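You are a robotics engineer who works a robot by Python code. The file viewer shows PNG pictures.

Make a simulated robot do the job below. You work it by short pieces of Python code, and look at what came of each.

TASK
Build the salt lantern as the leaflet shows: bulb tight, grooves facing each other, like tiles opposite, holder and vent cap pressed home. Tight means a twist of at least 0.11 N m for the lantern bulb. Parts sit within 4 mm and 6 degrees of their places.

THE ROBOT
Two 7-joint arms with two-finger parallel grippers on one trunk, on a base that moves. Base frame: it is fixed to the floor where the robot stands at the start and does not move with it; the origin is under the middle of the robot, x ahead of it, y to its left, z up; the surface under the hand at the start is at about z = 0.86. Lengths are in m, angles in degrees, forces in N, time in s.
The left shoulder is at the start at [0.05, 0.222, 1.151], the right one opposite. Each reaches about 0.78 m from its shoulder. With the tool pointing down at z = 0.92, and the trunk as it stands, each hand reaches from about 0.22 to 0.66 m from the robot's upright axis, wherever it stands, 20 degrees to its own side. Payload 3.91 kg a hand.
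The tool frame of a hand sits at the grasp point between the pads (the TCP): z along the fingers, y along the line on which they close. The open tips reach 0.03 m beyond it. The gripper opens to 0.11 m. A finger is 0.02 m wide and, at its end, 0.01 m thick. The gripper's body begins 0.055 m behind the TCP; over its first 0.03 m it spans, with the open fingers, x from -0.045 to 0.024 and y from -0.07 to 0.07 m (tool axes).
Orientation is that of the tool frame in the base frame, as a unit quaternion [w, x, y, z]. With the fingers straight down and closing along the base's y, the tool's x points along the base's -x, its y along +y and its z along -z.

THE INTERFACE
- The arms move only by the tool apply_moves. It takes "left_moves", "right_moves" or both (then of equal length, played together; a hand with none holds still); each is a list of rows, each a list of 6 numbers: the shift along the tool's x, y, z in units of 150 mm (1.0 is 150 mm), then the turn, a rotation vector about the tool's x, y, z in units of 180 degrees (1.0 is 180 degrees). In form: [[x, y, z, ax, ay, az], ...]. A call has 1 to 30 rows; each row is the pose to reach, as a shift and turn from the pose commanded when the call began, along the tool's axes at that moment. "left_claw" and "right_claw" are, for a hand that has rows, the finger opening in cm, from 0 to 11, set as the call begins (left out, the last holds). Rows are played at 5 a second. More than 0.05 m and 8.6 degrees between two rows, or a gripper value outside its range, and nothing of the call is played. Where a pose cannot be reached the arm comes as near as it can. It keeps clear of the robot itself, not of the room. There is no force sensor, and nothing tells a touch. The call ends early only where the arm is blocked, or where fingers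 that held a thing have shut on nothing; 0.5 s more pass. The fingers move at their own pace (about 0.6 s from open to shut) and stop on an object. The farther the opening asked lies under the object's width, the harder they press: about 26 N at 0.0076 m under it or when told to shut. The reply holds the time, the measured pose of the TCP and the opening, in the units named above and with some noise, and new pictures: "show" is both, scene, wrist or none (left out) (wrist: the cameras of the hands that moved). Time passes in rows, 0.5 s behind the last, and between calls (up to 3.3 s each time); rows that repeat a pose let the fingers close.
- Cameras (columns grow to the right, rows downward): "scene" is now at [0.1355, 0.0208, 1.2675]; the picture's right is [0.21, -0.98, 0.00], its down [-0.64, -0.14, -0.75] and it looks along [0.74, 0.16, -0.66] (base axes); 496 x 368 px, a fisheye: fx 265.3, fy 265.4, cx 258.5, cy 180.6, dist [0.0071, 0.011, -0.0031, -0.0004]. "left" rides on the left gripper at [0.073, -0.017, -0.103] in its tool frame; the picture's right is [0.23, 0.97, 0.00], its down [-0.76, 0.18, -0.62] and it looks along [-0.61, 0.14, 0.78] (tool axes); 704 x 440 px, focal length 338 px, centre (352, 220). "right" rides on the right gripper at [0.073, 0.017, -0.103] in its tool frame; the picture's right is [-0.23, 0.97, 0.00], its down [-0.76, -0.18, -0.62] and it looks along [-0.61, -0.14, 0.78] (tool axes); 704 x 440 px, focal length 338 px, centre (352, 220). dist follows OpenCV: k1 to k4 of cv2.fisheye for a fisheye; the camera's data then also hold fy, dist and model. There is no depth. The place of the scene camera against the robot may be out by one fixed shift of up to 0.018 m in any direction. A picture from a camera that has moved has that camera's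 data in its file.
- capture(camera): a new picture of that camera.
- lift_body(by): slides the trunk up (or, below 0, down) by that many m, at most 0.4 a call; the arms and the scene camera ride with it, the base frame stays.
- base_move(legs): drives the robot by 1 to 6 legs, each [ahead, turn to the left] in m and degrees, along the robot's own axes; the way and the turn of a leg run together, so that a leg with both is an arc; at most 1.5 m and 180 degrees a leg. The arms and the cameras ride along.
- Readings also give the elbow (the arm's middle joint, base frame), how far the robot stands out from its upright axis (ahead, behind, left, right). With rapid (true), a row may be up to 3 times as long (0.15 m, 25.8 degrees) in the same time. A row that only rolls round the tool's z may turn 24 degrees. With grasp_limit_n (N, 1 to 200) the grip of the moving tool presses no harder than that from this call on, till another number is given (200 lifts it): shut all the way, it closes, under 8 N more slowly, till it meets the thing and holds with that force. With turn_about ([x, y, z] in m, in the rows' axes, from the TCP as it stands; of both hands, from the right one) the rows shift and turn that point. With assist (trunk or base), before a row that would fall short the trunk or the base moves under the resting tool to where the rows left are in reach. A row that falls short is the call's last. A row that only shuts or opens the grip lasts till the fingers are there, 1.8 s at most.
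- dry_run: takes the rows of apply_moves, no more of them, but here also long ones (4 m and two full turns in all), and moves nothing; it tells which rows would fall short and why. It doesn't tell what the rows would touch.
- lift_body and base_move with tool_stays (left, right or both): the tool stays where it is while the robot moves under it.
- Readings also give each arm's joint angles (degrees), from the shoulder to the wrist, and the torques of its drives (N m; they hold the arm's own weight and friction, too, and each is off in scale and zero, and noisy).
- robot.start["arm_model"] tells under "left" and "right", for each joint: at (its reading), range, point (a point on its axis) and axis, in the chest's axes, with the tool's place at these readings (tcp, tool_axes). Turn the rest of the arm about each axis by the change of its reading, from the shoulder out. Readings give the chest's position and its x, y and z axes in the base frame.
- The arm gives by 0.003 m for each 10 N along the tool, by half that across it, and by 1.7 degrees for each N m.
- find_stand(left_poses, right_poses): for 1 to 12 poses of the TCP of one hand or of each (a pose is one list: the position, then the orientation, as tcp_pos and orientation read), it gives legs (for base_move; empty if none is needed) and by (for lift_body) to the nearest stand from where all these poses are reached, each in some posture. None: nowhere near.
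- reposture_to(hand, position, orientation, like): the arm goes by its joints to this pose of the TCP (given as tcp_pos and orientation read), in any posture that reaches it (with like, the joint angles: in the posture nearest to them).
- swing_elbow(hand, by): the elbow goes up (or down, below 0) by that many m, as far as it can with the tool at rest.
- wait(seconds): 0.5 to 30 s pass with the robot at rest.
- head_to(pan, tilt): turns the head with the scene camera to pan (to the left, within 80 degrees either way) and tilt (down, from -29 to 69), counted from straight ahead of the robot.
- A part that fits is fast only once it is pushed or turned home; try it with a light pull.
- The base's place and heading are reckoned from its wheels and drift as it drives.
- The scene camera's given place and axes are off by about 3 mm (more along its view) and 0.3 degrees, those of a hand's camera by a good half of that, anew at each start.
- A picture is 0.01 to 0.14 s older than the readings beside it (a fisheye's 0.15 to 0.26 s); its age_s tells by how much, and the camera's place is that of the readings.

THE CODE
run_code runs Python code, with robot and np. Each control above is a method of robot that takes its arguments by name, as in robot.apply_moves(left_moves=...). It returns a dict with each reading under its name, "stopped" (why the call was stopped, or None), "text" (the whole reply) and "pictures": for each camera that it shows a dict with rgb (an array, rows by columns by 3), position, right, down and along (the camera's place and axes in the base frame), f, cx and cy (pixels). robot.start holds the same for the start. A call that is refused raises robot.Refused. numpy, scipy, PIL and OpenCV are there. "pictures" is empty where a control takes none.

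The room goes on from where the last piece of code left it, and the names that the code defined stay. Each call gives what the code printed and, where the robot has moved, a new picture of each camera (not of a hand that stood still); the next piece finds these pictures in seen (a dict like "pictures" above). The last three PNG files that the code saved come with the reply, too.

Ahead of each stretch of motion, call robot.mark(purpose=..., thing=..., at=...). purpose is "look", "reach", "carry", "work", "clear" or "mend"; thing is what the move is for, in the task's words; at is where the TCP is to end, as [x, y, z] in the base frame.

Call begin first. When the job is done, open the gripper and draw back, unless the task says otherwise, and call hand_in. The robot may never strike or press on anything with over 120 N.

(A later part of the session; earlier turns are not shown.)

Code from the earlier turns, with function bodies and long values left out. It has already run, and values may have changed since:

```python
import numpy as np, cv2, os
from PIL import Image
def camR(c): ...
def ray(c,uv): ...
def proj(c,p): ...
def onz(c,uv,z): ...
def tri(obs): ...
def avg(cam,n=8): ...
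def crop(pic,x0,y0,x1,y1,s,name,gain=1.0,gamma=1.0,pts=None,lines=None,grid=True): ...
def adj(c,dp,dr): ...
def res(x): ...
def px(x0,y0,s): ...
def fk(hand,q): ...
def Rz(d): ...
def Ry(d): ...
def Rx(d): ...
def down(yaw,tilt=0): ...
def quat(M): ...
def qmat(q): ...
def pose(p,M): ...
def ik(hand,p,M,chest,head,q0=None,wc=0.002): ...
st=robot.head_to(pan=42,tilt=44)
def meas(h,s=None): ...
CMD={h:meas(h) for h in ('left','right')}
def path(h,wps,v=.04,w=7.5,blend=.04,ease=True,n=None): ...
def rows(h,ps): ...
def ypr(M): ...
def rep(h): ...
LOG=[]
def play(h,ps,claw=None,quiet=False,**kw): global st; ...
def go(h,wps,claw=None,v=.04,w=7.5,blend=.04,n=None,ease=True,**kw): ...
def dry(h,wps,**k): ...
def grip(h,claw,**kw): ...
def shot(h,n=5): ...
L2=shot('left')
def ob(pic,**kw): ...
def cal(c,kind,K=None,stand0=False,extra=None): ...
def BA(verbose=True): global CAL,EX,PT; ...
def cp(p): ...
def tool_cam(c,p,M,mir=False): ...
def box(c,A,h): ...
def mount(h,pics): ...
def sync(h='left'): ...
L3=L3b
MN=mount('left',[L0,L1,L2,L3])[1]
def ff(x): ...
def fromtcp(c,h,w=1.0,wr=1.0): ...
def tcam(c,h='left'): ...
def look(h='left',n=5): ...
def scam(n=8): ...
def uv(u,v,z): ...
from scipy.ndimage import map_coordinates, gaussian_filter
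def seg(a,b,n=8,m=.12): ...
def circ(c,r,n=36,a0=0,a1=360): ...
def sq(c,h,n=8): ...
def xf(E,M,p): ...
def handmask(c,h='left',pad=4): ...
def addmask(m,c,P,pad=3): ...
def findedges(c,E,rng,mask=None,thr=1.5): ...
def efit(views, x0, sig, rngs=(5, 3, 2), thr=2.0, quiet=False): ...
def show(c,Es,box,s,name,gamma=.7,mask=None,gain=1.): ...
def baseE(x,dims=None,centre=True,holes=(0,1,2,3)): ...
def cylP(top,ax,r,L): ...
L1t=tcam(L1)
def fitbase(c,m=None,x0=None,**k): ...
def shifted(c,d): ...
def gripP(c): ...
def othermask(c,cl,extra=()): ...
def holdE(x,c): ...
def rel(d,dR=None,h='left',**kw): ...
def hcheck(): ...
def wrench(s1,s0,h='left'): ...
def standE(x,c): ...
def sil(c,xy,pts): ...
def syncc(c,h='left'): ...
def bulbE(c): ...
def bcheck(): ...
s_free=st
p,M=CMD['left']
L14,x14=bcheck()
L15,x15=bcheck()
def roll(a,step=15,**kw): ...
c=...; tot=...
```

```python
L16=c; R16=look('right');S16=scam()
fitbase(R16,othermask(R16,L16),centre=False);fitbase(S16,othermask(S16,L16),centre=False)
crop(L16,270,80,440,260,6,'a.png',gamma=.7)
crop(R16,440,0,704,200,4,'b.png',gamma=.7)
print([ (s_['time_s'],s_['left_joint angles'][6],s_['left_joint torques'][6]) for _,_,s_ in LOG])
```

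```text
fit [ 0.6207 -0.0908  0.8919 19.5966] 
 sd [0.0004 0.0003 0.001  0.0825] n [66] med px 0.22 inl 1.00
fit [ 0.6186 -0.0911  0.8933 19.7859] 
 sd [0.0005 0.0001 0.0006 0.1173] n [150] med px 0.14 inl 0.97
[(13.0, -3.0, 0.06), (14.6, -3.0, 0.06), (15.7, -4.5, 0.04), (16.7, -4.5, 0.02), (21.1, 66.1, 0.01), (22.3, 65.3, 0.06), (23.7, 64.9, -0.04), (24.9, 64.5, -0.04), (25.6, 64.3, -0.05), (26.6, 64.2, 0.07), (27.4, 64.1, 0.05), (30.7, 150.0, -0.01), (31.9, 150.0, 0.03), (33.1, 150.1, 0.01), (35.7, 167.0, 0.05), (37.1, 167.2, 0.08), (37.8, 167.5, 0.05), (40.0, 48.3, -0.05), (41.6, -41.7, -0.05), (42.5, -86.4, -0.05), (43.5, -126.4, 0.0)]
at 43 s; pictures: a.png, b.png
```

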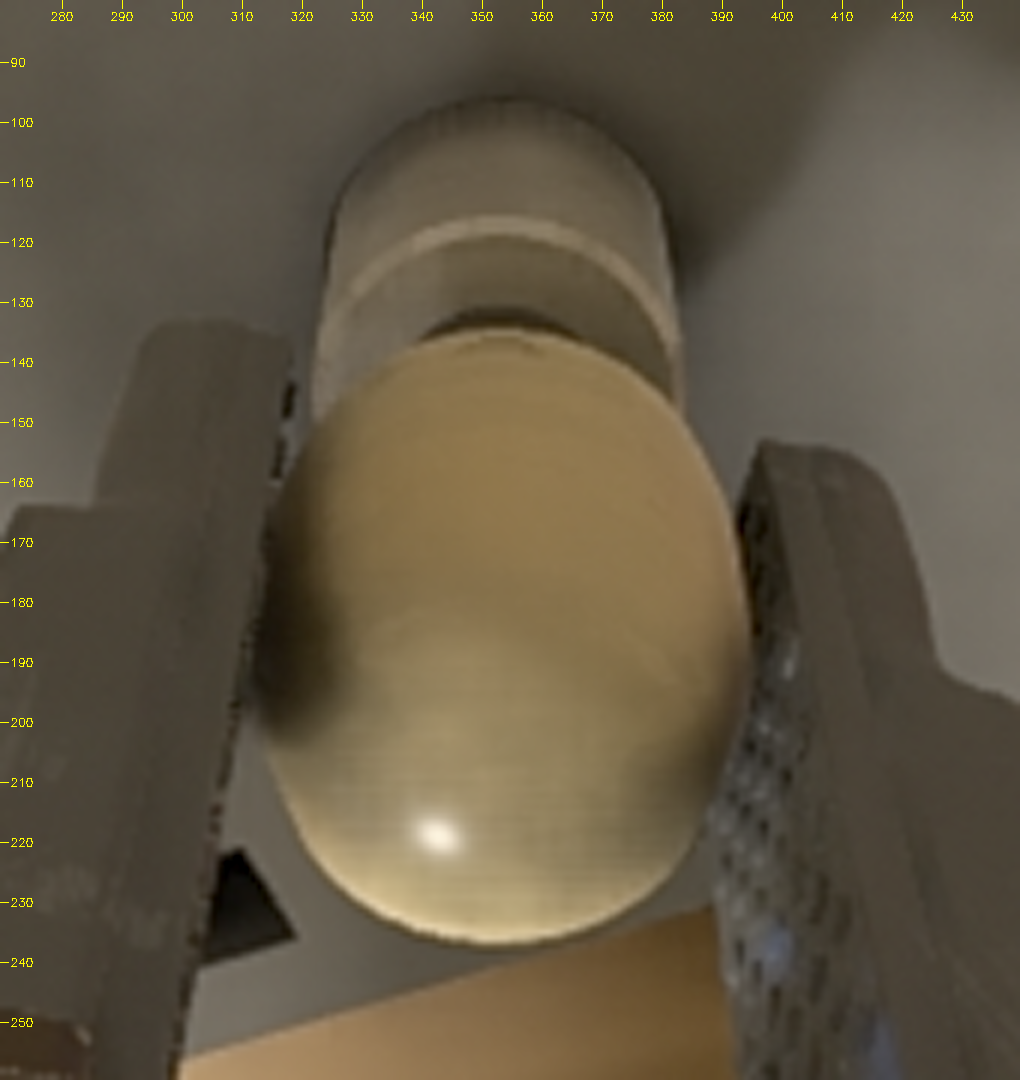

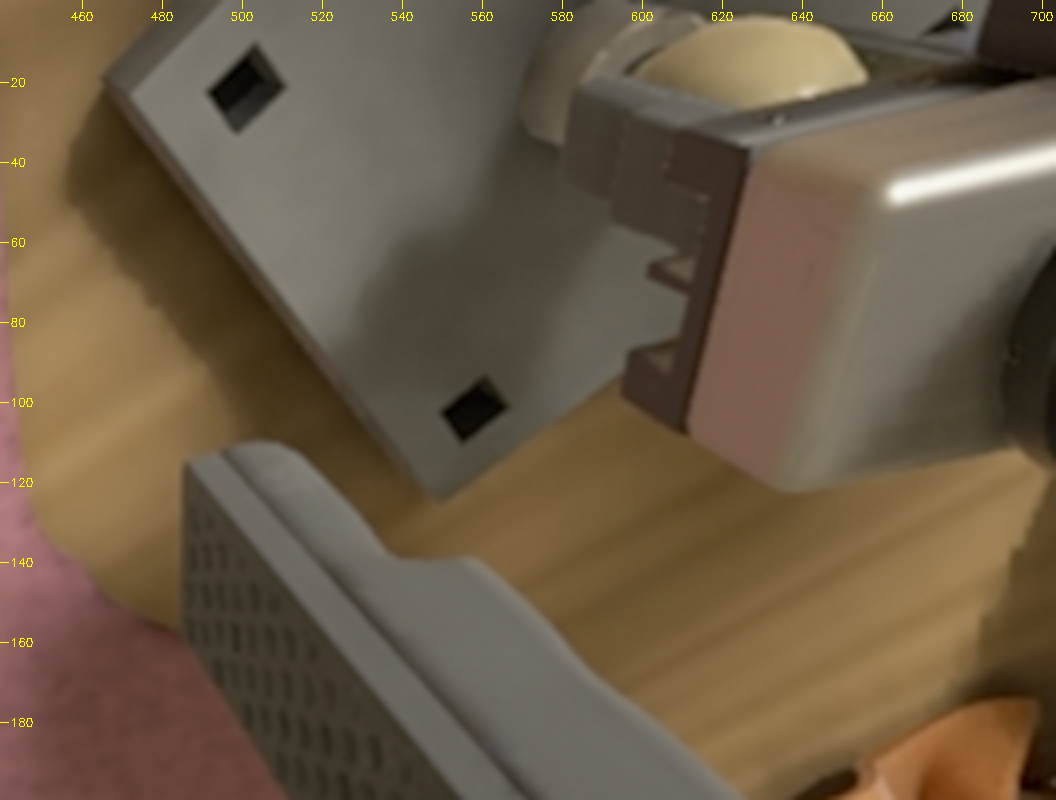

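```python
ok=roll(38); tot+=38; wrench(st,s_free); c,x=bcheck()
Rr=look('right'); fitbase(Rr,othermask(Rr,c),centre=False);
```

```text
left t 44.4 tcp [ 0.6214 -0.0916  0.9611] err mm [1.4 0.9 1.1] ypr [125.13  -0.05  -0.1 ] cmd [125.   0.   0.] grip 0.032 
   q [95.5, 38.8, -107.5, 95.1, 93.1, -75.7, -164.6] tau [9.83, -0.84, 5.8, 0.51, 0.59, 0.23, -0.07] chest [0.1238, -0.1411, 1.2054]  
force by hand N [-3.4 -1.7 -2.6]
fit [ 0.6219 -0.092   0.8888 19.1569] 
 sd [0.     0.     0.0001 0.0327] n [109] med px 0.13 inl 1.00
tcp axis - base, mm [-0.47  0.48 22.25] [125.17  -0.01  -0.08]
fit [ 0.6206 -0.0908  0.892  19.5958] 
 sd [0.0003 0.0002 0.0006 0.0737] n [87] med px 0.15 inl 1.00
at 44 s; pictures: scene, left
```

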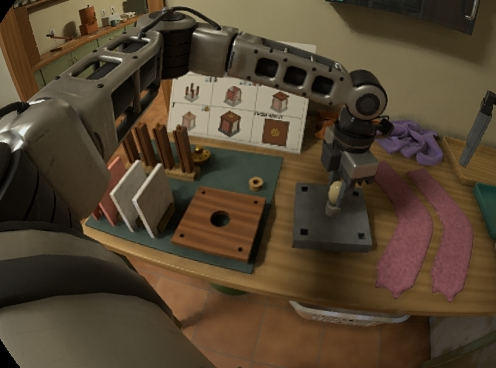

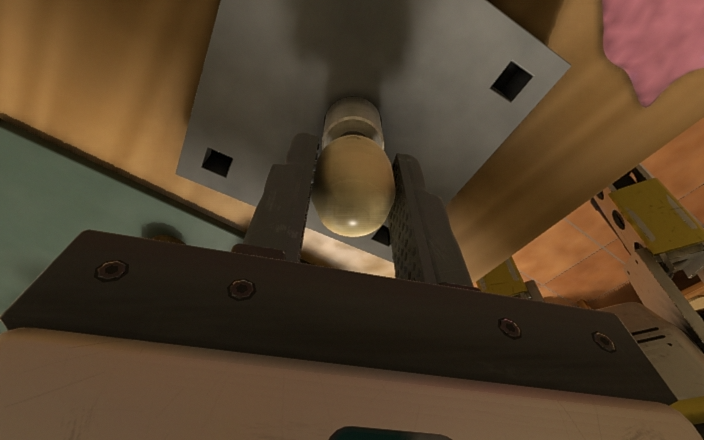

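```python
grip('left',4.6)
roll(-330,step=22); s_free=st
p,M=CMD['left']
grip('left',0,grasp_limit_n=12)
c,x=bcheck()
def screw(a,step=15):
    # first row carries the thread's advance, the rest only rolls
    p,M=CMD['left']; p2=p+[0,0,-.0029*a/360]; a0=min(7,a); n=int(np.ceil((a-a0)/step))
    return play('left',[(p2,M@Rz(a0))]+[(p2,M@Rz(a0+(a-a0)*(i+1)/n)) for i in range(n)])
for a in (60,60,60,50,50,50):
    ok=screw(a); tot+=a; wrench(st,s_free); c,x=bcheck(); t7=st['left_joint torques'][6]
    Rr=look('right',3); xr=fitbase(Rr,othermask(Rr,c),centre=False)
    print('== turned',tot,'tau7',t7,'base yaw',xr[3])
    if not ok or t7<-.13 or abs(xr[3]-19.6)>.5: break
```

```text
left t 45.0 tcp [ 0.6199 -0.0925  0.9611] err mm [-0.1  0.   1.1] ypr [125.08  -0.1    0.05] cmd [125.   0.   0.] grip 0.0464 
   q [95.4, 38.7, -107.6, 95.3, 93.0, -75.5, -164.5] tau [11.33, -0.06, 6.75, -1.01, 0.08, 0.13, -0.03] chest [0.1237, -0.1411, 1.2053]  
left t 48.5 tcp [ 0.6225 -0.0914  0.9612] err mm [2.5 1.1 1.2] ypr [95.51  0.32  0.18] cmd [95.  0.  0.] grip 0.0464 
   q [101.9, 36.8, -116.9, 95.2, 98.4, -69.5, 164.9] tau [11.31, -0.32, 6.05, -1.35, -0.04, 0.08, 0.05] chest [0.1237, -0.1411, 1.2054]  
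left t 49.7 tcp [ 0.6226 -0.0913  0.9613] err mm [2.6 1.2 1.3] ypr [95.11  0.24  0.09] cmd [95.  0.  0.] grip 0.0324 
   q [101.8, 36.8, -116.8, 95.2, 98.3, -69.6, 164.6] tau [11.65, -0.76, 6.11, -1.28, 0.02, 0.08, 0.07] chest [0.1237, -0.1411, 1.2054]  
fit [ 0.6231 -0.0913  0.8902 19.5631] 
 sd [0.     0.0001 0.0001 0.0346] n [85] med px 0.09 inl 1.00
tcp axis - base, mm [-0.5  -0.28 21.12] [95.09  0.3   0.04]
left t 51.2 tcp [ 0.6206 -0.0925  0.9605] err mm [0.6 0.  1. ] ypr [35.17  0.29 -0.15] cmd [35.  0.  0.] grip 0.0324 
   q [99.9, 37.6, -114.4, 95.3, 96.7, -71.0, 104.9] tau [11.55, -1.11, 6.43, -1.34, -0.09, 0.18, 0.06] chest [0.1229, -0.1408, 1.2068]  
force by hand N [ 0.4 -0.5  0.5]
fit [ 0.6207 -0.0931  0.8899 19.5169] 
 sd [0.     0.     0.0001 0.0351] n [112] med px 0.16 inl 0.99
tcp axis - base, mm [-0.23  0.38 20.64] [35.14  0.25 -0.15]
fit [ 0.6208 -0.0907  0.8917 19.5354] 
 sd [0.0004 0.0002 0.0008 0.0863] n [65] med px 0.19 inl 1.00
== turned 393 tau7 0.06 base yaw 19.53538011746877
left t 52.7 tcp [ 0.6211 -0.0926  0.9601] err mm [ 1.1 -0.1  1.1] ypr [-24.82   0.27   0.17] cmd [-25.   0.   0.] grip 0.0324 
   q [98.3, 37.7, -112.1, 94.8, 95.4, -72.8, 45.1] tau [11.68, -0.53, 7.24, -0.8, -0.14, 0.82, -0.06] chest [0.1227, -0.1406, 1.2067]  
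force by hand N [ 1.6 -3.5 -0.2]
fit [ 0.6208 -0.0922  0.8899 19.3574] 
 sd [0.     0.     0.0001 0.0306] n [117] med px 0.11 inl 1.00
tcp axis - base, mm [ 0.12 -0.19 20.24] [-24.86   0.28   0.17]
fit [ 0.6201 -0.0911  0.8933 19.6369] 
 sd [0.0004 0.0003 0.001  0.0804] n [58] med px 0.10 inl 1.00
== turned 453 tau7 -0.06 base yaw 19.6369169095946
left t 54.4 tcp [ 0.6234 -0.0924  0.9594] err mm [3.4 0.1 0.8] ypr [-84.97  -0.09   0.24] cmd [-85.   0.   0.] grip 0.0324 
   q [99.1, 38.0, -112.5, 95.5, 95.6, -72.6, -14.8] tau [10.25, -1.28, 6.14, -0.12, 0.41, -0.01, -0.04] chest [0.1238, -0.1422, 1.2014]  
force by hand N [-2.7 -0.6 -0.3]
fit [ 0.624  -0.0921  0.8896 19.5243] 
 sd [0.     0.     0.0001 0.0348] n [83] med px 0.06 inl 0.99
tcp axis - base, mm [-0.39 -0.32 19.84] [-84.96  -0.08   0.2 ]
fit [ 0.6206 -0.0907  0.891  19.6134] 
 sd [0.0003 0.0002 0.0006 0.074 ] n [83] med px 0.18 inl 1.00
== turned 513 tau7 -0.04 base yaw 19.613387511163445
left t 55.6 tcp [ 0.6236 -0.0928  0.9591] err mm [ 3.6 -0.3  1. ] ypr [-134.72   -0.11   -0.04] cmd [-135.    0.    0.] grip 0.0324 
   q [97.1, 38.3, -110.3, 95.0, 94.5, -73.8, -64.9] tau [11.17, -0.76, 6.52, -0.84, 0.24, 0.0, -0.04] chest [0.1237, -0.1416, 1.204]  
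force by hand N [-1.6 -0.2  1.2]
fit [ 0.6244 -0.0923  0.8897 19.4306] 
 sd [0.     0.     0.0001 0.0325] n [116] med px 0.17 inl 0.98
tcp axis - base, mm [-0.95 -0.53 19.4 ] [-134.75   -0.1    -0.06]
fit [ 0.6213 -0.0904  0.891  19.5111] 
 sd [0.0004 0.0002 0.0008 0.0782] n [69] med px 0.18 inl 1.00
== turned 563 tau7 -0.04 base yaw 19.511063069319086
left t 56.8 tcp [ 0.6219 -0.0926  0.9585] err mm [ 1.9 -0.1  0.8] ypr [175.07  -0.    -0.11] cmd [175.   0.   0.] grip 0.0324 
   q [95.8, 38.5, -108.8, 94.9, 93.5, -74.6, -114.9] tau [11.32, -0.1, 6.53, -0.57, -0.04, 0.08, -0.04] chest [0.1232, -0.1411, 1.2057]  
force by hand N [-0.3 -0.1  0.8]
fit [ 0.6227 -0.0928  0.8893 19.3332] 
 sd [0.     0.     0.0001 0.0368] n [95] med px 0.13 inl 0.98
tcp axis - base, mm [-0.85  0.3  19.16] [175.07  -0.05  -0.07]
fit [ 0.6214 -0.0904  0.8909 19.5602] 
 sd [0.0004 0.0002 0.0008 0.0778] n [71] med px 0.18 inl 1.00
== turned 613 tau7 -0.04 base yaw 19.560239118211417
left t 57.9 tcp [ 0.6217 -0.0927  0.9582] err mm [ 1.7 -0.2  0.9] ypr [125.13  -0.1    0.05] cmd [125.   0.   0.] grip 0.0324 
   q [94.6, 38.8, -107.2, 94.9, 92.5, -75.5, -164.8] tau [10.93, -0.1, 6.32, -0.76, 0.31, 0.14, -0.03] chest [0.1232, -0.1412, 1.2059]  
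force by hand N [-1.6 -0.8  0.3]
fit [ 0.6223 -0.0934  0.8895 18.8017] 
 sd [0.     0.     0.0001 0.033 ] n [110] med px 0.13 inl 1.00
tcp axis - base, mm [-0.59  0.72 18.72] [125.13  -0.06  -0.03]
fit [ 0.6212 -0.0905  0.8912 19.5298] 
 sd [0.0003 0.0002 0.0006 0.0744] n [86] med px 0.18 inl 1.00
== turned 663 tau7 -0.03 base yaw 19.52980026860722
at 58 s; pictures: scene, left
```

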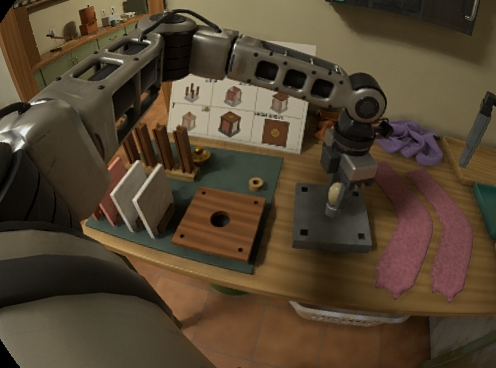

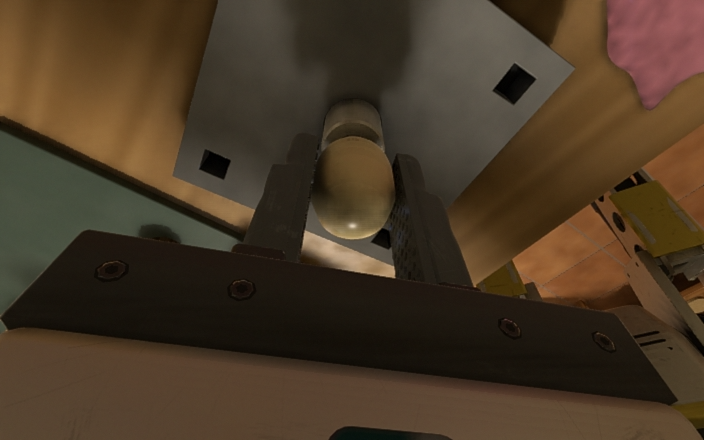

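```python
def bulbrow(c):
    g=c['rgb'][225:255,348:358].astype(float).mean((1,2)); d=np.abs(np.diff(g)); i=d[6:].argmax()+6; return 225.5+i
print('bulb edge',bulbrow(L16),bulbrow(c))
grip('left',4.6)
roll(-330,step=22); s_free=st
grip('left',0,grasp_limit_n=12)
c,x=bcheck(); print('bulb edge',bulbrow(c))
for a in (70,60,50,50,50,50):
    ok=screw(a); tot+=a; wrench(st,s_free); c,x=bcheck(); t7=st['left_joint torques'][6]
    Rr=look('right',3); xr=fitbase(Rr,othermask(Rr,c),centre=False)
    print('== turned',tot,'tau7',t7,'base yaw',xr[3],'bulb edge',bulbrow(c))
    if not ok or t7<-.11 or abs(xr[3]-19.6)>.5: break
```

```text
bulb edge 236.5 238.5
left t 58.5 tcp [ 0.6209 -0.0923  0.9573] err mm [ 0.9  0.2 -0. ] ypr [125.13  -0.1    0.05] cmd [125.   0.   0.] grip 0.0462 
   q [94.7, 38.7, -107.3, 95.1, 92.5, -75.5, -164.6] tau [11.53, 0.0, 6.48, -0.96, 0.08, 0.12, -0.02] chest [0.1232, -0.1411, 1.2059]  
left t 61.9 tcp [ 0.6216 -0.0915  0.959 ] err mm [1.6 1.  1.7] ypr [95.27  0.08 -0.08] cmd [95.  0.  0.] grip 0.0462 
   q [101.5, 36.7, -116.9, 95.2, 97.9, -69.4, 165.0] tau [12.15, -0.99, 5.87, -1.01, -0.08, 0.04, 0.02] chest [0.1232, -0.141, 1.2057]  
left t 63.2 tcp [ 0.6216 -0.0916  0.9591] err mm [1.6 0.9 1.8] ypr [95.19  0.08 -0.08] cmd [95.  0.  0.] grip 0.032 
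   q [101.5, 36.7, -116.9, 95.2, 97.8, -69.4, 165.0] tau [12.03, -0.6, 6.13, -0.84, 0.07, -0.03, 0.01] chest [0.1231, -0.1411, 1.2057]  
fit [ 0.6221 -0.0918  0.8902 19.5063] 
 sd [0.     0.0001 0.0001 0.0337] n [85] med px 0.08 inl 1.00
tcp axis - base, mm [-0.39  0.09 18.94] [95.22  0.08 -0.12]
bulb edge 238.5
left t 64.8 tcp [ 0.6214 -0.0918  0.9581] err mm [1.4 0.7 1.3] ypr [25.18  0.31  0.19] cmd [25.  0.  0.] grip 0.032 
   q [99.3, 37.2, -114.0, 94.7, 96.6, -71.4, 94.7] tau [10.65, -0.98, 6.15, -1.19, 0.05, 0.46, -0.01] chest [0.123, -0.1409, 1.2059]  
force by hand N [ 0.3 -2.2 -2.5]
fit [ 0.6211 -0.092   0.8898 18.8017] 
 sd [0.0001 0.     0.0001 0.0361] n [104] med px 0.17 inl 1.00
tcp axis - base, mm [ 0.06  0.17 18.34] [25.18  0.3   0.14]
fit [ 0.6212 -0.0906  0.8914 19.5053] 
 sd [0.0004 0.0002 0.0008 0.0899] n [61] med px 0.18 inl 0.98
== turned 733 tau7 -0.01 base yaw 19.505254011665755 bulb edge 238.5
left t 66.4 tcp [ 0.6216 -0.0923  0.9576] err mm [1.6 0.2 1.3] ypr [-34.91   0.     0.  ] cmd [-35.   0.   0.] grip 0.032 
   q [97.8, 38.0, -111.9, 95.1, 94.9, -72.5, 35.1] tau [11.78, -0.84, 7.17, -0.74, -0.03, 0.7, 0.02] chest [0.1231, -0.1409, 1.206]  
force by hand N [ 0.9 -3.3 -0.3]
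fit [ 0.6217 -0.0922  0.8899 19.3163] 
 sd [0.     0.     0.0001 0.029 ] n [119] med px 0.10 inl 1.00
tcp axis - base, mm [-0.13 -0.03 17.66] [-34.94   0.05  -0.  ]
fit [ 0.6215 -0.0902  0.8901 19.502 ] 
 sd [0.0006 0.0004 0.0018 0.0934] n [53] med px 0.11 inl 1.00
== turned 793 tau7 0.02 base yaw 19.501996276950532 bulb edge 238.5
left t 67.6 tcp [ 0.622  -0.0923  0.9573] err mm [2.  0.2 1.4] ypr [-84.89  -0.17   0.15] cmd [-85.   0.   0.] grip 0.032 
   q [97.0, 38.3, -110.8, 95.2, 94.1, -73.0, -14.8] tau [11.51, -1.43, 5.91, 0.12, 0.41, 0.18, 0.03] chest [0.1234, -0.141, 1.206]  
force by hand N [-2.3 -1.6 -0.5]
fit [ 0.6224 -0.0921  0.8899 19.2654] 
 sd [0.     0.     0.0001 0.0337] n [88] med px 0.10 inl 0.98
tcp axis - base, mm [-0.26 -0.36 17.45] [-84.9   -0.17   0.15]
fit [ 0.6215 -0.0903  0.891  19.5162] 
 sd [0.0003 0.0002 0.0006 0.077 ] n [80] med px 0.15 inl 1.00
== turned 843 tau7 0.03 base yaw 19.51623150276243 bulb edge 238.5
left t 68.7 tcp [ 0.6219 -0.0914  0.9566] err mm [1.9 1.1 1.1] ypr [-134.97    0.12    0.3 ] cmd [-135.    0.    0.] grip 0.032 
   q [96.0, 38.4, -109.7, 95.1, 93.3, -73.6, -64.7] tau [10.01, -1.36, 5.79, 0.46, 0.42, 0.14, -0.06] chest [0.1246, -0.1417, 1.2082]  
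force by hand N [-2.6 -1.5 -2.3]
fit [ 0.6227 -0.0911  0.8896 19.0286] 
 sd [0.     0.     0.0001 0.0322] n [118] med px 0.14 inl 1.00
tcp axis - base, mm [-0.65 -0.38 16.97] [-134.97    0.11    0.2 ]
fit [ 0.6213 -0.0904  0.891  19.5399] 
 sd [0.0004 0.0002 0.0008 0.0847] n [64] med px 0.18 inl 1.00
== turned 893 tau7 -0.06 base yaw 19.53985555369865 bulb edge 238.5
left t 69.9 tcp [ 0.6219 -0.0919  0.9563] err mm [1.9 0.6 1.2] ypr [174.96  -0.12  -0.22] cmd [175.   0.   0.] grip 0.032 
   q [95.6, 38.3, -109.1, 94.7, 93.3, -74.3, -114.9] tau [9.94, -0.45, 5.77, -0.21, 0.1, 0.2, 0.02] chest [0.1233, -0.1414, 1.2065]  
force by hand N [-0.8 -1.1 -3. ]
fit [ 0.6227 -0.0918  0.8895 19.09  ] 
 sd [0.     0.     0.0001 0.0364] n [98] med px 0.11 inl 0.98
tcp axis - base, mm [-0.82  0.03 16.78] [174.98  -0.09  -0.16]
fit [ 0.6211 -0.0904  0.8909 19.5344] 
 sd [0.0004 0.0002 0.0008 0.0788] n [70] med px 0.20 inl 1.00
== turned 943 tau7 0.02 base yaw 19.534433778568502 bulb edge 238.5
left t 71.1 tcp [ 0.6205 -0.0923  0.956 ] err mm [0.5 0.2 1.3] ypr [125.23   0.05  -0.15] cmd [125.   0.   0.] grip 0.032 
   q [94.5, 38.7, -107.5, 95.0, 92.2, -75.0, -164.5] tau [11.56, -1.02, 5.91, -0.18, 0.14, -0.06, -0.06] chest [0.1235, -0.1413, 1.2063]  
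force by hand N [-1.4  0.   0. ]
fit [ 0.6212 -0.0926  0.8897 18.9434] 
 sd [0.     0.     0.0001 0.0317] n [112] med px 0.12 inl 1.00
tcp axis - base, mm [-0.54  0.32 16.26] [125.22   0.13  -0.17]
fit [ 0.6214 -0.0904  0.8911 19.5208] 
 sd [0.0003 0.0002 0.0006 0.077 ] n [85] med px 0.16 inl 1.00
== turned 993 tau7 -0.06 base yaw 19.52076657454962 bulb edge 238.5
at 71 s; pictures: scene
```

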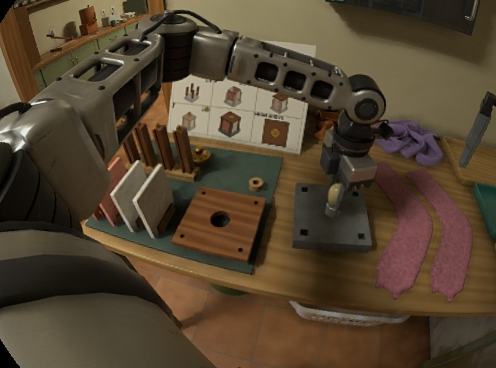

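```python
grip('left',4.6,quiet=True)
roll(-330,step=22); s_free=st
grip('left',0,grasp_limit_n=12)
c,x=bcheck(); print('bulb edge',bulbrow(c))
for a in (60,40,40,40,50,50,50):
    ok=screw(a,12); tot+=a; wrench(st,s_free); c,x=bcheck(); t7=st['left_joint torques'][6]
    Rr=look('right',3); xr=fitbase(Rr,othermask(Rr,c),centre=False)
    print('== turned',tot,'tau7',t7,'base yaw',xr[3],'bulb edge',bulbrow(c))
    if not ok or t7<-.11 or abs(xr[3]-19.6)>.5: break
crop(c,150,0,560,280,3,'a.png',gamma=.7)
```

```text
left t 75.2 tcp [ 0.6202 -0.0923  0.9557] err mm [0.2 0.2 1. ] ypr [95.43  0.32  0.18] cmd [95.  0.  0.] grip 0.046 
   q [101.2, 36.9, -116.6, 95.2, 97.7, -69.3, 165.1] tau [11.34, -0.96, 6.32, -1.38, 0.09, 0.02, 0.03] chest [0.1229, -0.1412, 1.205]  
left t 76.4 tcp [ 0.6203 -0.0925  0.9558] err mm [0.3 0.  1.1] ypr [95.11  0.4   0.1 ] cmd [95.  0.  0.] grip 0.032 
   q [101.1, 36.9, -116.5, 95.2, 97.6, -69.4, 164.8] tau [11.74, -0.66, 6.02, -1.16, 0.01, 0.11, 0.07] chest [0.1229, -0.1412, 1.205]  
fit [ 0.6206 -0.0928  0.8897 19.5295] 
 sd [0.     0.0001 0.0001 0.0337] n [91] med px 0.11 inl 1.00
tcp axis - base, mm [-0.3   0.01 16.13] [95.11  0.34  0.05]
bulb edge 239.5
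left t 78.0 tcp [ 0.6213 -0.0911  0.9551] err mm [1.3 1.4 0.9] ypr [35.28  0.14 -0.07] cmd [35.  0.  0.] grip 0.032 
   q [99.1, 37.2, -114.3, 94.8, 96.2, -70.8, 105.0] tau [11.27, -1.46, 5.6, -0.76, -0.11, 0.43, -0.05] chest [0.1227, -0.1423, 1.2054]  
force by hand N [ 1.5 -1.7 -3.1]
fit [ 0.6215 -0.0915  0.8896 19.1299] 
 sd [0.     0.     0.0001 0.0335] n [113] med px 0.16 inl 0.99
tcp axis - base, mm [-0.25  0.27 15.52] [35.22  0.13 -0.05]
fit [ 0.6215 -0.0903  0.891  19.4868] 
 sd [0.0004 0.0002 0.0008 0.085 ] n [65] med px 0.17 inl 1.00
== turned 1053 tau7 -0.05 base yaw 19.486785119998917 bulb edge 239.5
left t 79.3 tcp [ 0.6211 -0.0907  0.9548] err mm [1.1 1.8 0.9] ypr [-4.93 -0.01 -0.23] cmd [-5.  0.  0.] grip 0.032 
   q [98.0, 38.0, -112.7, 95.3, 94.8, -71.6, 65.5] tau [11.32, -1.29, 6.54, -1.19, -0.01, 0.28, -0.14] chest [0.123, -0.1424, 1.205]  
force by hand N [ 0.9 -1.2 -0.7]
fit [ 0.6213 -0.0909  0.8895 19.4524] 
 sd [0.0001 0.     0.0001 0.0359] n [98] med px 0.11 inl 1.00
tcp axis - base, mm [-0.13  0.02 15.3 ] [-4.85 -0.07 -0.23]
fit [ 0.6214 -0.0902  0.8907 19.524 ] 
 sd [0.0004 0.0002 0.0009 0.0802] n [71] med px 0.23 inl 1.00
== turned 1093 tau7 -0.14 base yaw 19.5239956036206 bulb edge 239.5
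at 79 s; pictures: scene, left, a.png
```

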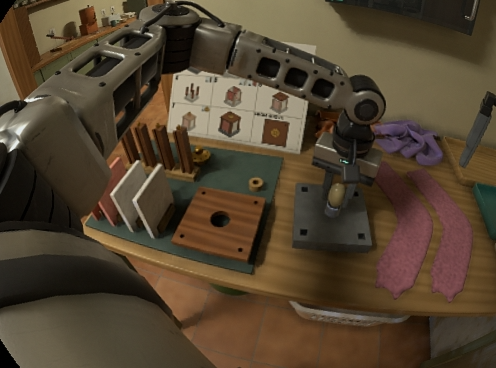

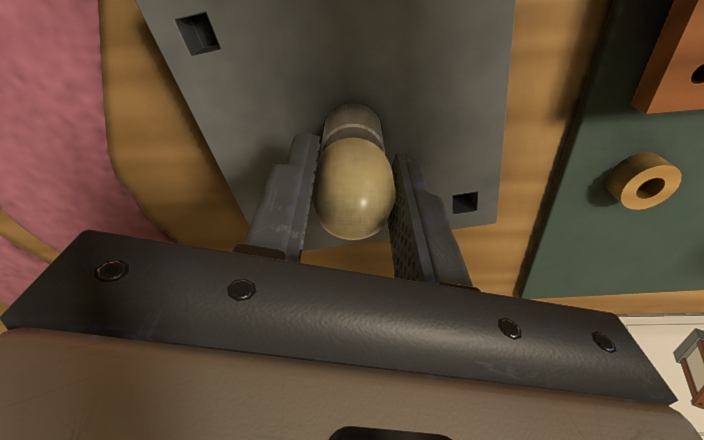

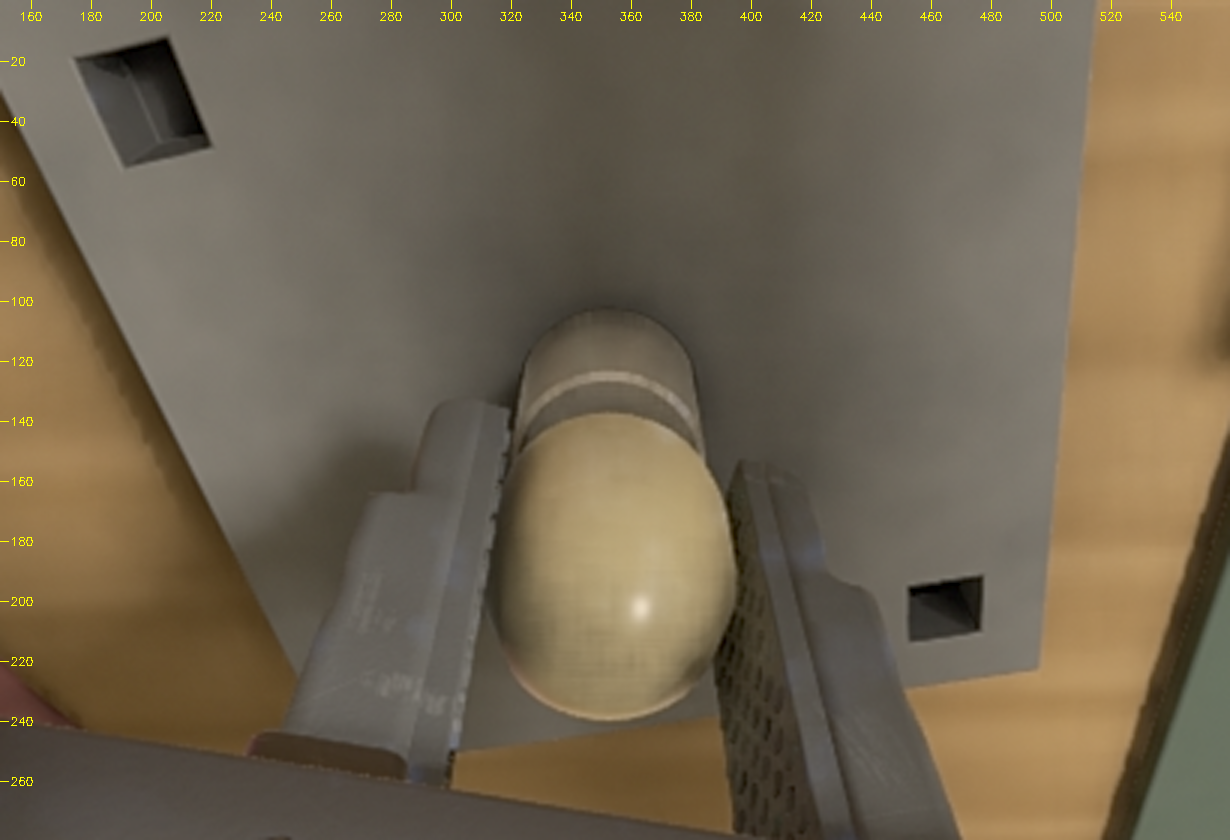

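```python
roll(8,step=4); tot+=8; c,x=bcheck(); Rr=look('right',3); xr=fitbase(Rr,othermask(Rr,c),centre=False)
```

```text
left t 80.1 tcp [ 0.6213 -0.0909  0.9548] err mm [1.3 1.6 0.9] ypr [-12.63  -0.11   0.01] cmd [-13.   0.   0.] grip 0.032 
   q [97.6, 38.0, -112.1, 95.2, 94.6, -72.1, 57.7] tau [11.58, -0.78, 6.97, -0.62, -0.13, 0.43, -0.14] chest [0.1231, -0.1425, 1.205]  
fit [ 0.6213 -0.091   0.8895 19.1911] 
 sd [0.     0.     0.0001 0.0338] n [104] med px 0.13 inl 1.00
tcp axis - base, mm [ 0.05 -0.   15.29] [-12.57  -0.09  -0.06]
fit [ 0.6212 -0.0905  0.8911 19.5606] 
 sd [0.0004 0.0003 0.0009 0.0793] n [66] med px 0.20 inl 1.00
at 80 s; pictures: scene, left
```

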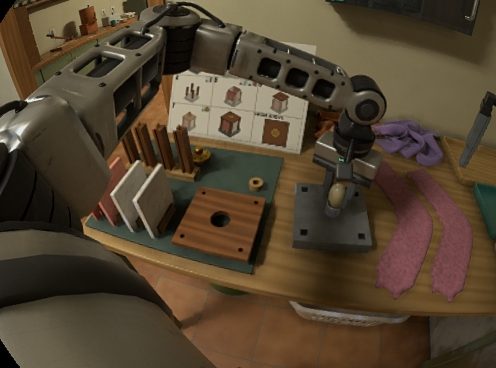

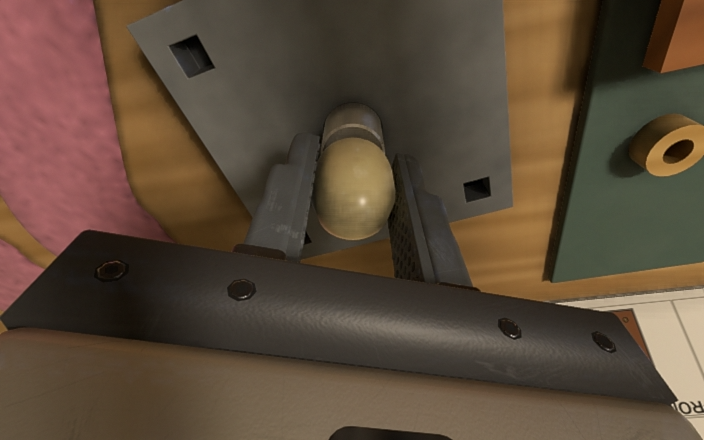

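```python
A=np.array(Image.open('a.png')).astype(float); B=crop(c,150,0,560,280,3,None,gamma=.7).astype(float)
def hp(I):
    g=I[290:730,470:750].mean(2); d=gaussian_filter(g,3)-gaussian_filter(g,14); return np.clip(128+d*40,0,255)
Image.fromarray(cv2.resize(np.hstack([hp(A),hp(B)]),None,fx=2,fy=2).astype(np.uint8)).save('b.png')
Lb1=c
```

```text
at 80 s; pictures: b.png
```

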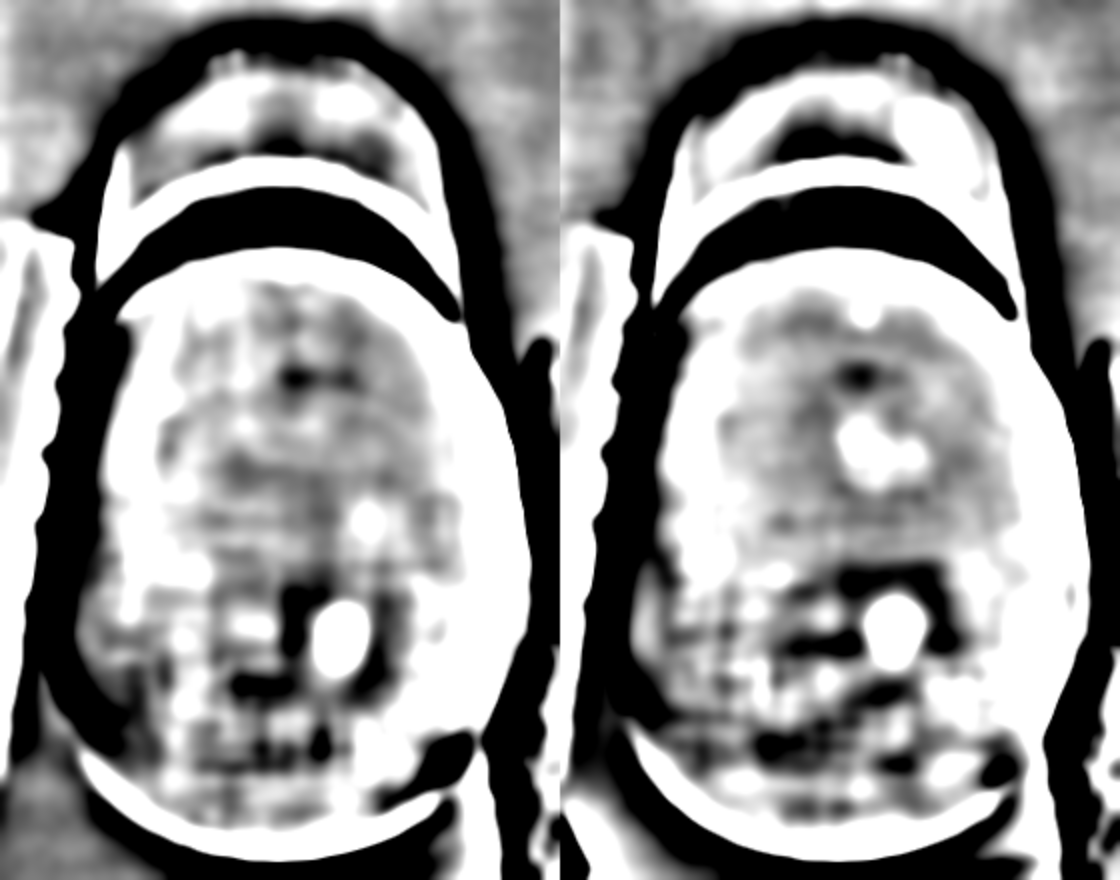

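```python
roll(15,step=5); tot+=15; c,x=bcheck(); Rr=look('right',3); xr=fitbase(Rr,othermask(Rr,c),centre=False); print(bulbrow(c))
```

```text
left t 81.0 tcp [ 0.6212 -0.0913  0.9549] err mm [1.2 1.2 1. ] ypr [-27.77   0.22  -0.05] cmd [-28.   0.   0.] grip 0.032 
   q [98.5, 37.5, -112.9, 94.6, 95.9, -72.0, 41.8] tau [12.08, -1.67, 6.69, -0.96, -0.07, 0.52, -0.1] chest [0.1233, -0.1408, 1.2043]  
fit [ 0.6205 -0.0906  0.8895 19.2886] 
 sd [0.     0.     0.0001 0.0337] n [118] med px 0.17 inl 0.99
tcp axis - base, mm [ 0.45 -0.64 15.36] [-27.79   0.26  -0.08]
fit [ 0.6213 -0.0905  0.891  19.4993] 
 sd [0.0006 0.0004 0.0016 0.0942] n [52] med px 0.09 inl 1.00
239.5
at 81 s; pictures: scene, left
```

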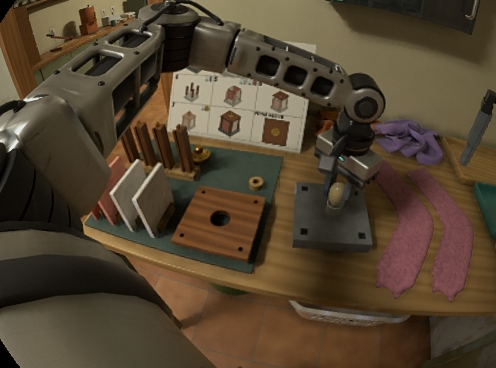

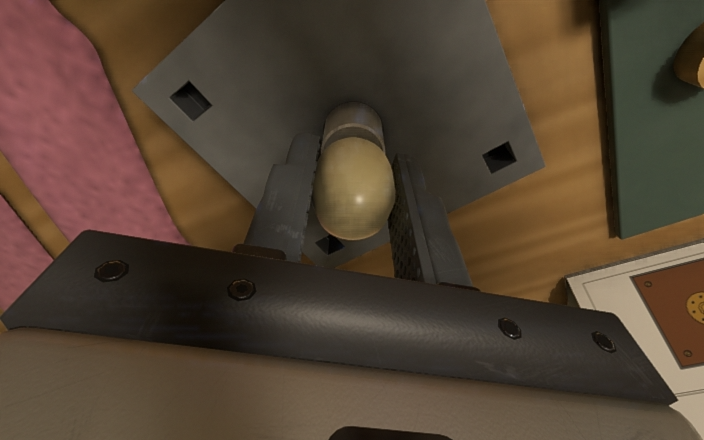

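```python
grip('left',0,grasp_limit_n=20)
roll(10,step=2.5); tot+=10; c,x=bcheck(); Rr=look('right',3); xr=fitbase(Rr,othermask(Rr,c),centre=False); print(bulbrow(c))
```

```text
left t 81.7 tcp [ 0.621  -0.0911  0.9549] err mm [1.  1.4 1. ] ypr [-27.88   0.03  -0.36] cmd [-28.   0.   0.] grip 0.0318 
   q [98.5, 37.7, -112.9, 94.9, 95.7, -71.8, 41.9] tau [11.69, -0.45, 6.57, -0.91, 0.02, 0.26, -0.04] chest [0.1234, -0.1408, 1.2042]  
left t 82.9 tcp [ 0.621  -0.0911  0.9549] err mm [1.  1.4 1. ] ypr [-37.56   0.03  -0.25] cmd [-38.   0.   0.] grip 0.0318 
   q [98.0, 37.9, -112.2, 94.8, 95.2, -72.3, 32.2] tau [11.04, -0.61, 5.77, -0.78, -0.04, 0.15, -0.13] chest [0.1232, -0.1409, 1.2043]  
fit [ 0.6204 -0.0907  0.8896 19.5356] 
 sd [0.     0.     0.0001 0.0302] n [119] med px 0.12 inl 1.00
tcp axis - base, mm [ 0.42 -0.56 15.33] [-37.61   0.06  -0.25]
fit [ 0.6211 -0.0905  0.891  19.5666] 
 sd [0.0004 0.0002 0.0009 0.0793] n [63] med px 0.15 inl 1.00
239.5
at 83 s; pictures: scene, left
```

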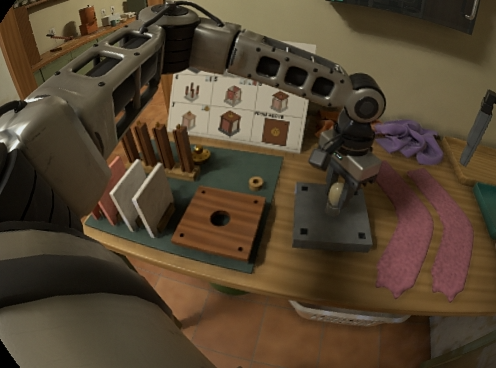

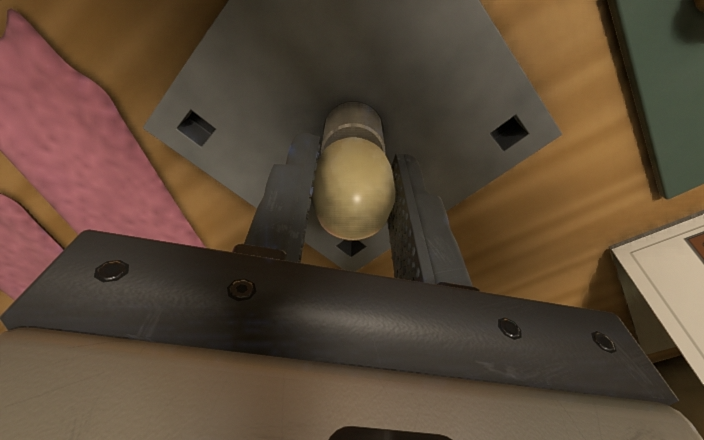

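```python
p,M=CMD['left']; p2=p+[0,0,-.0012]
play('left',[(p2,M@Rz(5*(i+1))) for i in range(4)]); tot+=20
c,x=bcheck(); Rr=look('right',3); xr=fitbase(Rr,othermask(Rr,c),centre=False); print(tot,bulbrow(c))
if st['left_joint torques'][6]>-.19 and abs(xr[3]-19.55)<.5:
    roll(20,step=5); tot+=20; c,x=bcheck(); Rr=look('right',3); xr=fitbase(Rr,othermask(Rr,c),centre=False); print(tot,bulbrow(c))
crop(Rr,520,0,704,110,6,'a.png',gamma=.6)
```

```text
left t 84.1 tcp [ 0.6209 -0.0912  0.9549] err mm [0.9 1.3 2.2] ypr [-57.74   0.     0.  ] cmd [-58.   0.   0.] grip 0.0318 
   q [97.3, 37.9, -111.7, 94.8, 94.5, -72.5, 12.3] tau [10.94, -1.89, 5.77, -0.04, 0.19, 0.53, -0.2] chest [0.1223, -0.1423, 1.2058]  
fit [ 0.6209 -0.0904  0.8897 18.8002] 
 sd [0.     0.     0.0001 0.0311] n [109] med px 0.11 inl 1.00
tcp axis - base, mm [ 0.04 -0.82 15.19] [-57.72  -0.02  -0.  ]
fit [ 0.6215 -0.0903  0.891  19.4578] 
 sd [0.0003 0.0002 0.0006 0.0772] n [78] med px 0.20 inl 1.00
1146 239.5
at 84 s; pictures: scene, left, a.png
```

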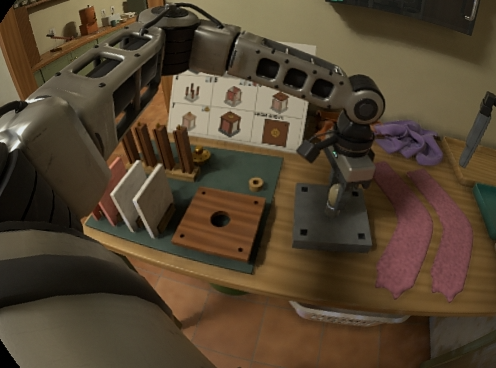

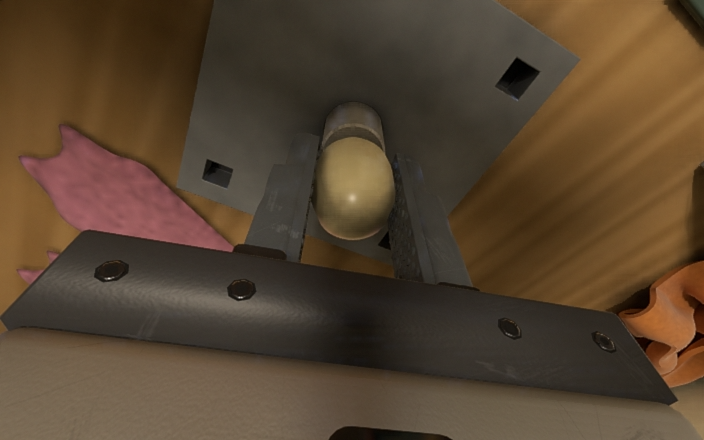

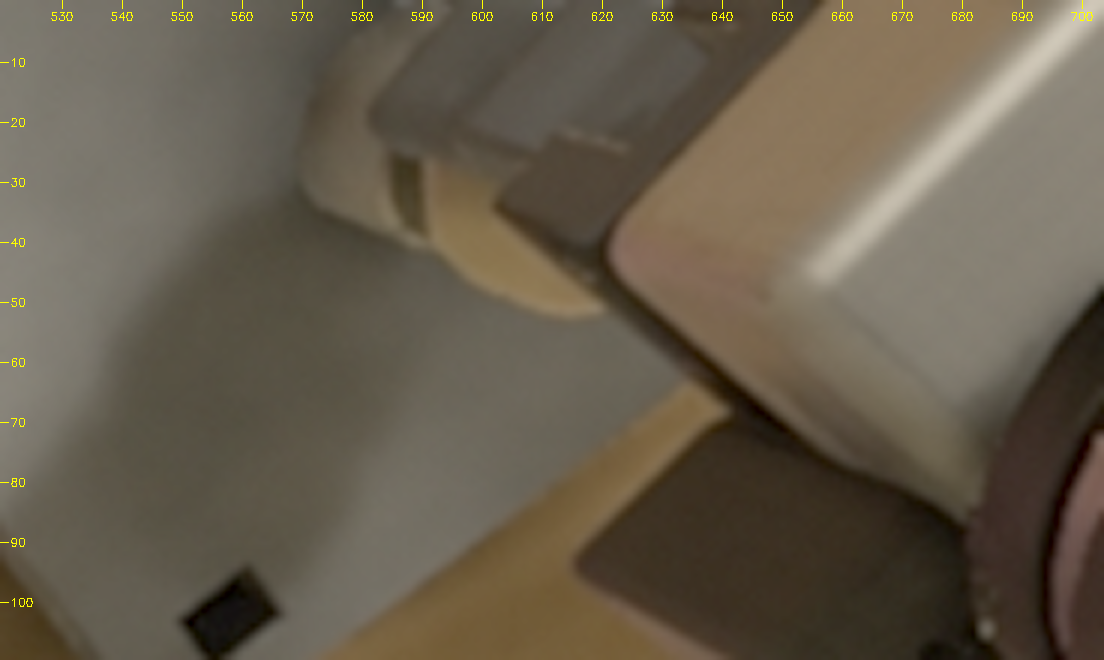

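```python
roll(15,step=5); tot+=15; c,x=bcheck(); Rr=look('right',3); xr=fitbase(Rr,othermask(Rr,c),centre=False); print(tot,bulbrow(c))
```

```text
left t 85.0 tcp [ 0.6209 -0.091   0.9548] err mm [0.9 1.5 2.1] ypr [-72.75   0.     0.  ] cmd [-73.   0.   0.] grip 0.0318 
   q [96.6, 38.2, -110.7, 94.9, 93.9, -73.0, -2.7] tau [10.12, -0.43, 5.75, -0.59, -0.05, 0.23, -0.17] chest [0.1223, -0.1425, 1.2058]  
fit [ 0.6211 -0.0903  0.8896 18.3912] 
 sd [0.     0.0001 0.0001 0.037 ] n [92] med px 0.11 inl 1.00
tcp axis - base, mm [-0.13 -0.68 15.23] [-72.84  -0.04   0.06]
fit [ 0.6212 -0.0904  0.8909 19.5432] 
 sd [0.0003 0.0002 0.0006 0.0758] n [81] med px 0.15 inl 1.00
1161 239.5
at 85 s; pictures: scene, left
```

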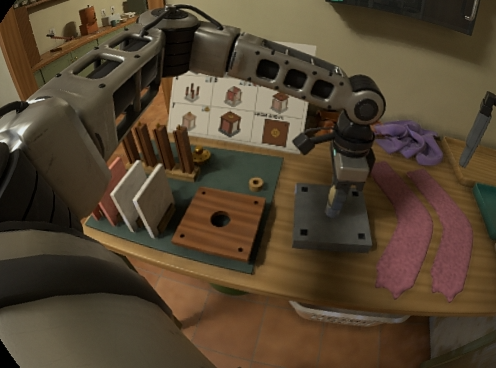

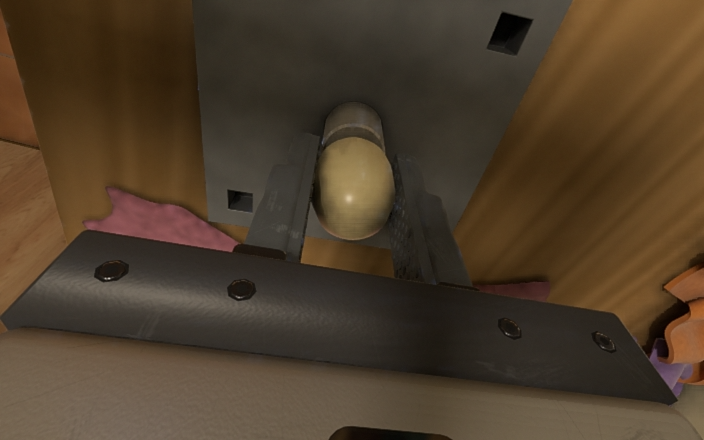

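```python
for i in range(3):
    c=look(n=1); print(c['age_s'],ypr(camR(c['raw'])@MN.T)); m=addmask(handmask(c),c,np.vstack(bulbE(c))[:,:3]); x=fitbase(c,m,centre=False)
g=.0058;h=.012;d=.007
OUT=np.array([(-h,-h),(h,-h),(h,h),(g,h),(g,d),(-g,d),(-g,h),(-h,h),(-h,g),(-d,g),(-d,-g),(-h,-g),(-h,-h)])
def postTop(n=1.):
    return np.vstack([seg([*a,0],[*b,0],max(2,int(n*np.linalg.norm(b-a)/.002)),.2 if np.linalg.norm(b-a)<.02 else .08) for a,b in zip(OUT[:-1],OUT[1:])])
PTOP=postTop(); PIN=circ([0,0,.012],.00175,12)
def postE(x): return xf(np.vstack([PTOP,PIN]),Rz(x[3]),x[:3])
L2t=tcam(L2);L3t=tcam(L3)
p3=np.array([.5668,.3655,1.006]); dv=Rz(13.6)@[0,.055,0]
PP=[]
for i in range(4):
    PP.append(efit([(L2t,postE,None)],[*(p3+(i-2)*dv),13.6],[.002,.002,.0003,2]))
for i in (2,3): efit([(L3t,postE,None)],PP[i],[.002,.002,.002,2],rngs=(7,4,2))
efit([(L1t,postE,None)],PP[0],[.002,.002,.0003,2])
show(L2t,[postE(x) for x in PP],(95,0,480,130),3.4,'a.png')
```

```text
0.124 [-72.92  -0.09   0.12]
fit [ 0.6211 -0.0903  0.8896 18.3864] 
 sd [0.     0.0001 0.0001 0.037 ] n [92] med px 0.11 inl 1.00
0.124 [-72.92  -0.09   0.12]
fit [ 0.6211 -0.0903  0.8896 18.3899] 
 sd [0.     0.0001 0.0001 0.0372] n [92] med px 0.11 inl 1.00
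0.124 [-72.92  -0.09   0.12]
fit [ 0.6211 -0.0903  0.8896 18.387 ] 
 sd [0.     0.0001 0.0001 0.0368] n [92] med px 0.11 inl 1.00
fit [ 0.5932  0.2575  1.006  13.6314] 
 sd [0.0001 0.0002 0.0003 0.3809] n [50] med px 0.19 inl 0.98
fit [ 0.5803  0.311   1.0059 13.4989] 
 sd [0.     0.0001 0.0003 0.3006] n [65] med px 0.23 inl 0.92
fit [ 0.5675  0.3645  1.0061 13.6661] 
 sd [0.0001 0.     0.0003 0.2995] n [62] med px 0.19 inl 0.92
fit [ 0.5546  0.4182  1.0056 13.1274] 
 sd [0.0001 0.0002 0.0006 0.3633] n [63] med px 0.29 inl 0.94
fit [ 0.5665  0.3647  1.0055 13.851 ] 
 sd [0.     0.     0.0001 0.1992] n [52] med px 0.53 inl 0.81
fit [ 0.5534  0.419   1.0049 13.5024] 
 sd [0.     0.0001 0.0001 0.1305] n [62] med px 0.39 inl 0.77
fit [ 0.5927  0.2566  1.0059 13.586 ] 
 sd [0.0001 0.0003 0.0003 0.4764] n [62] med px 0.17 inl 0.92
at 85 s; pictures: a.png
```

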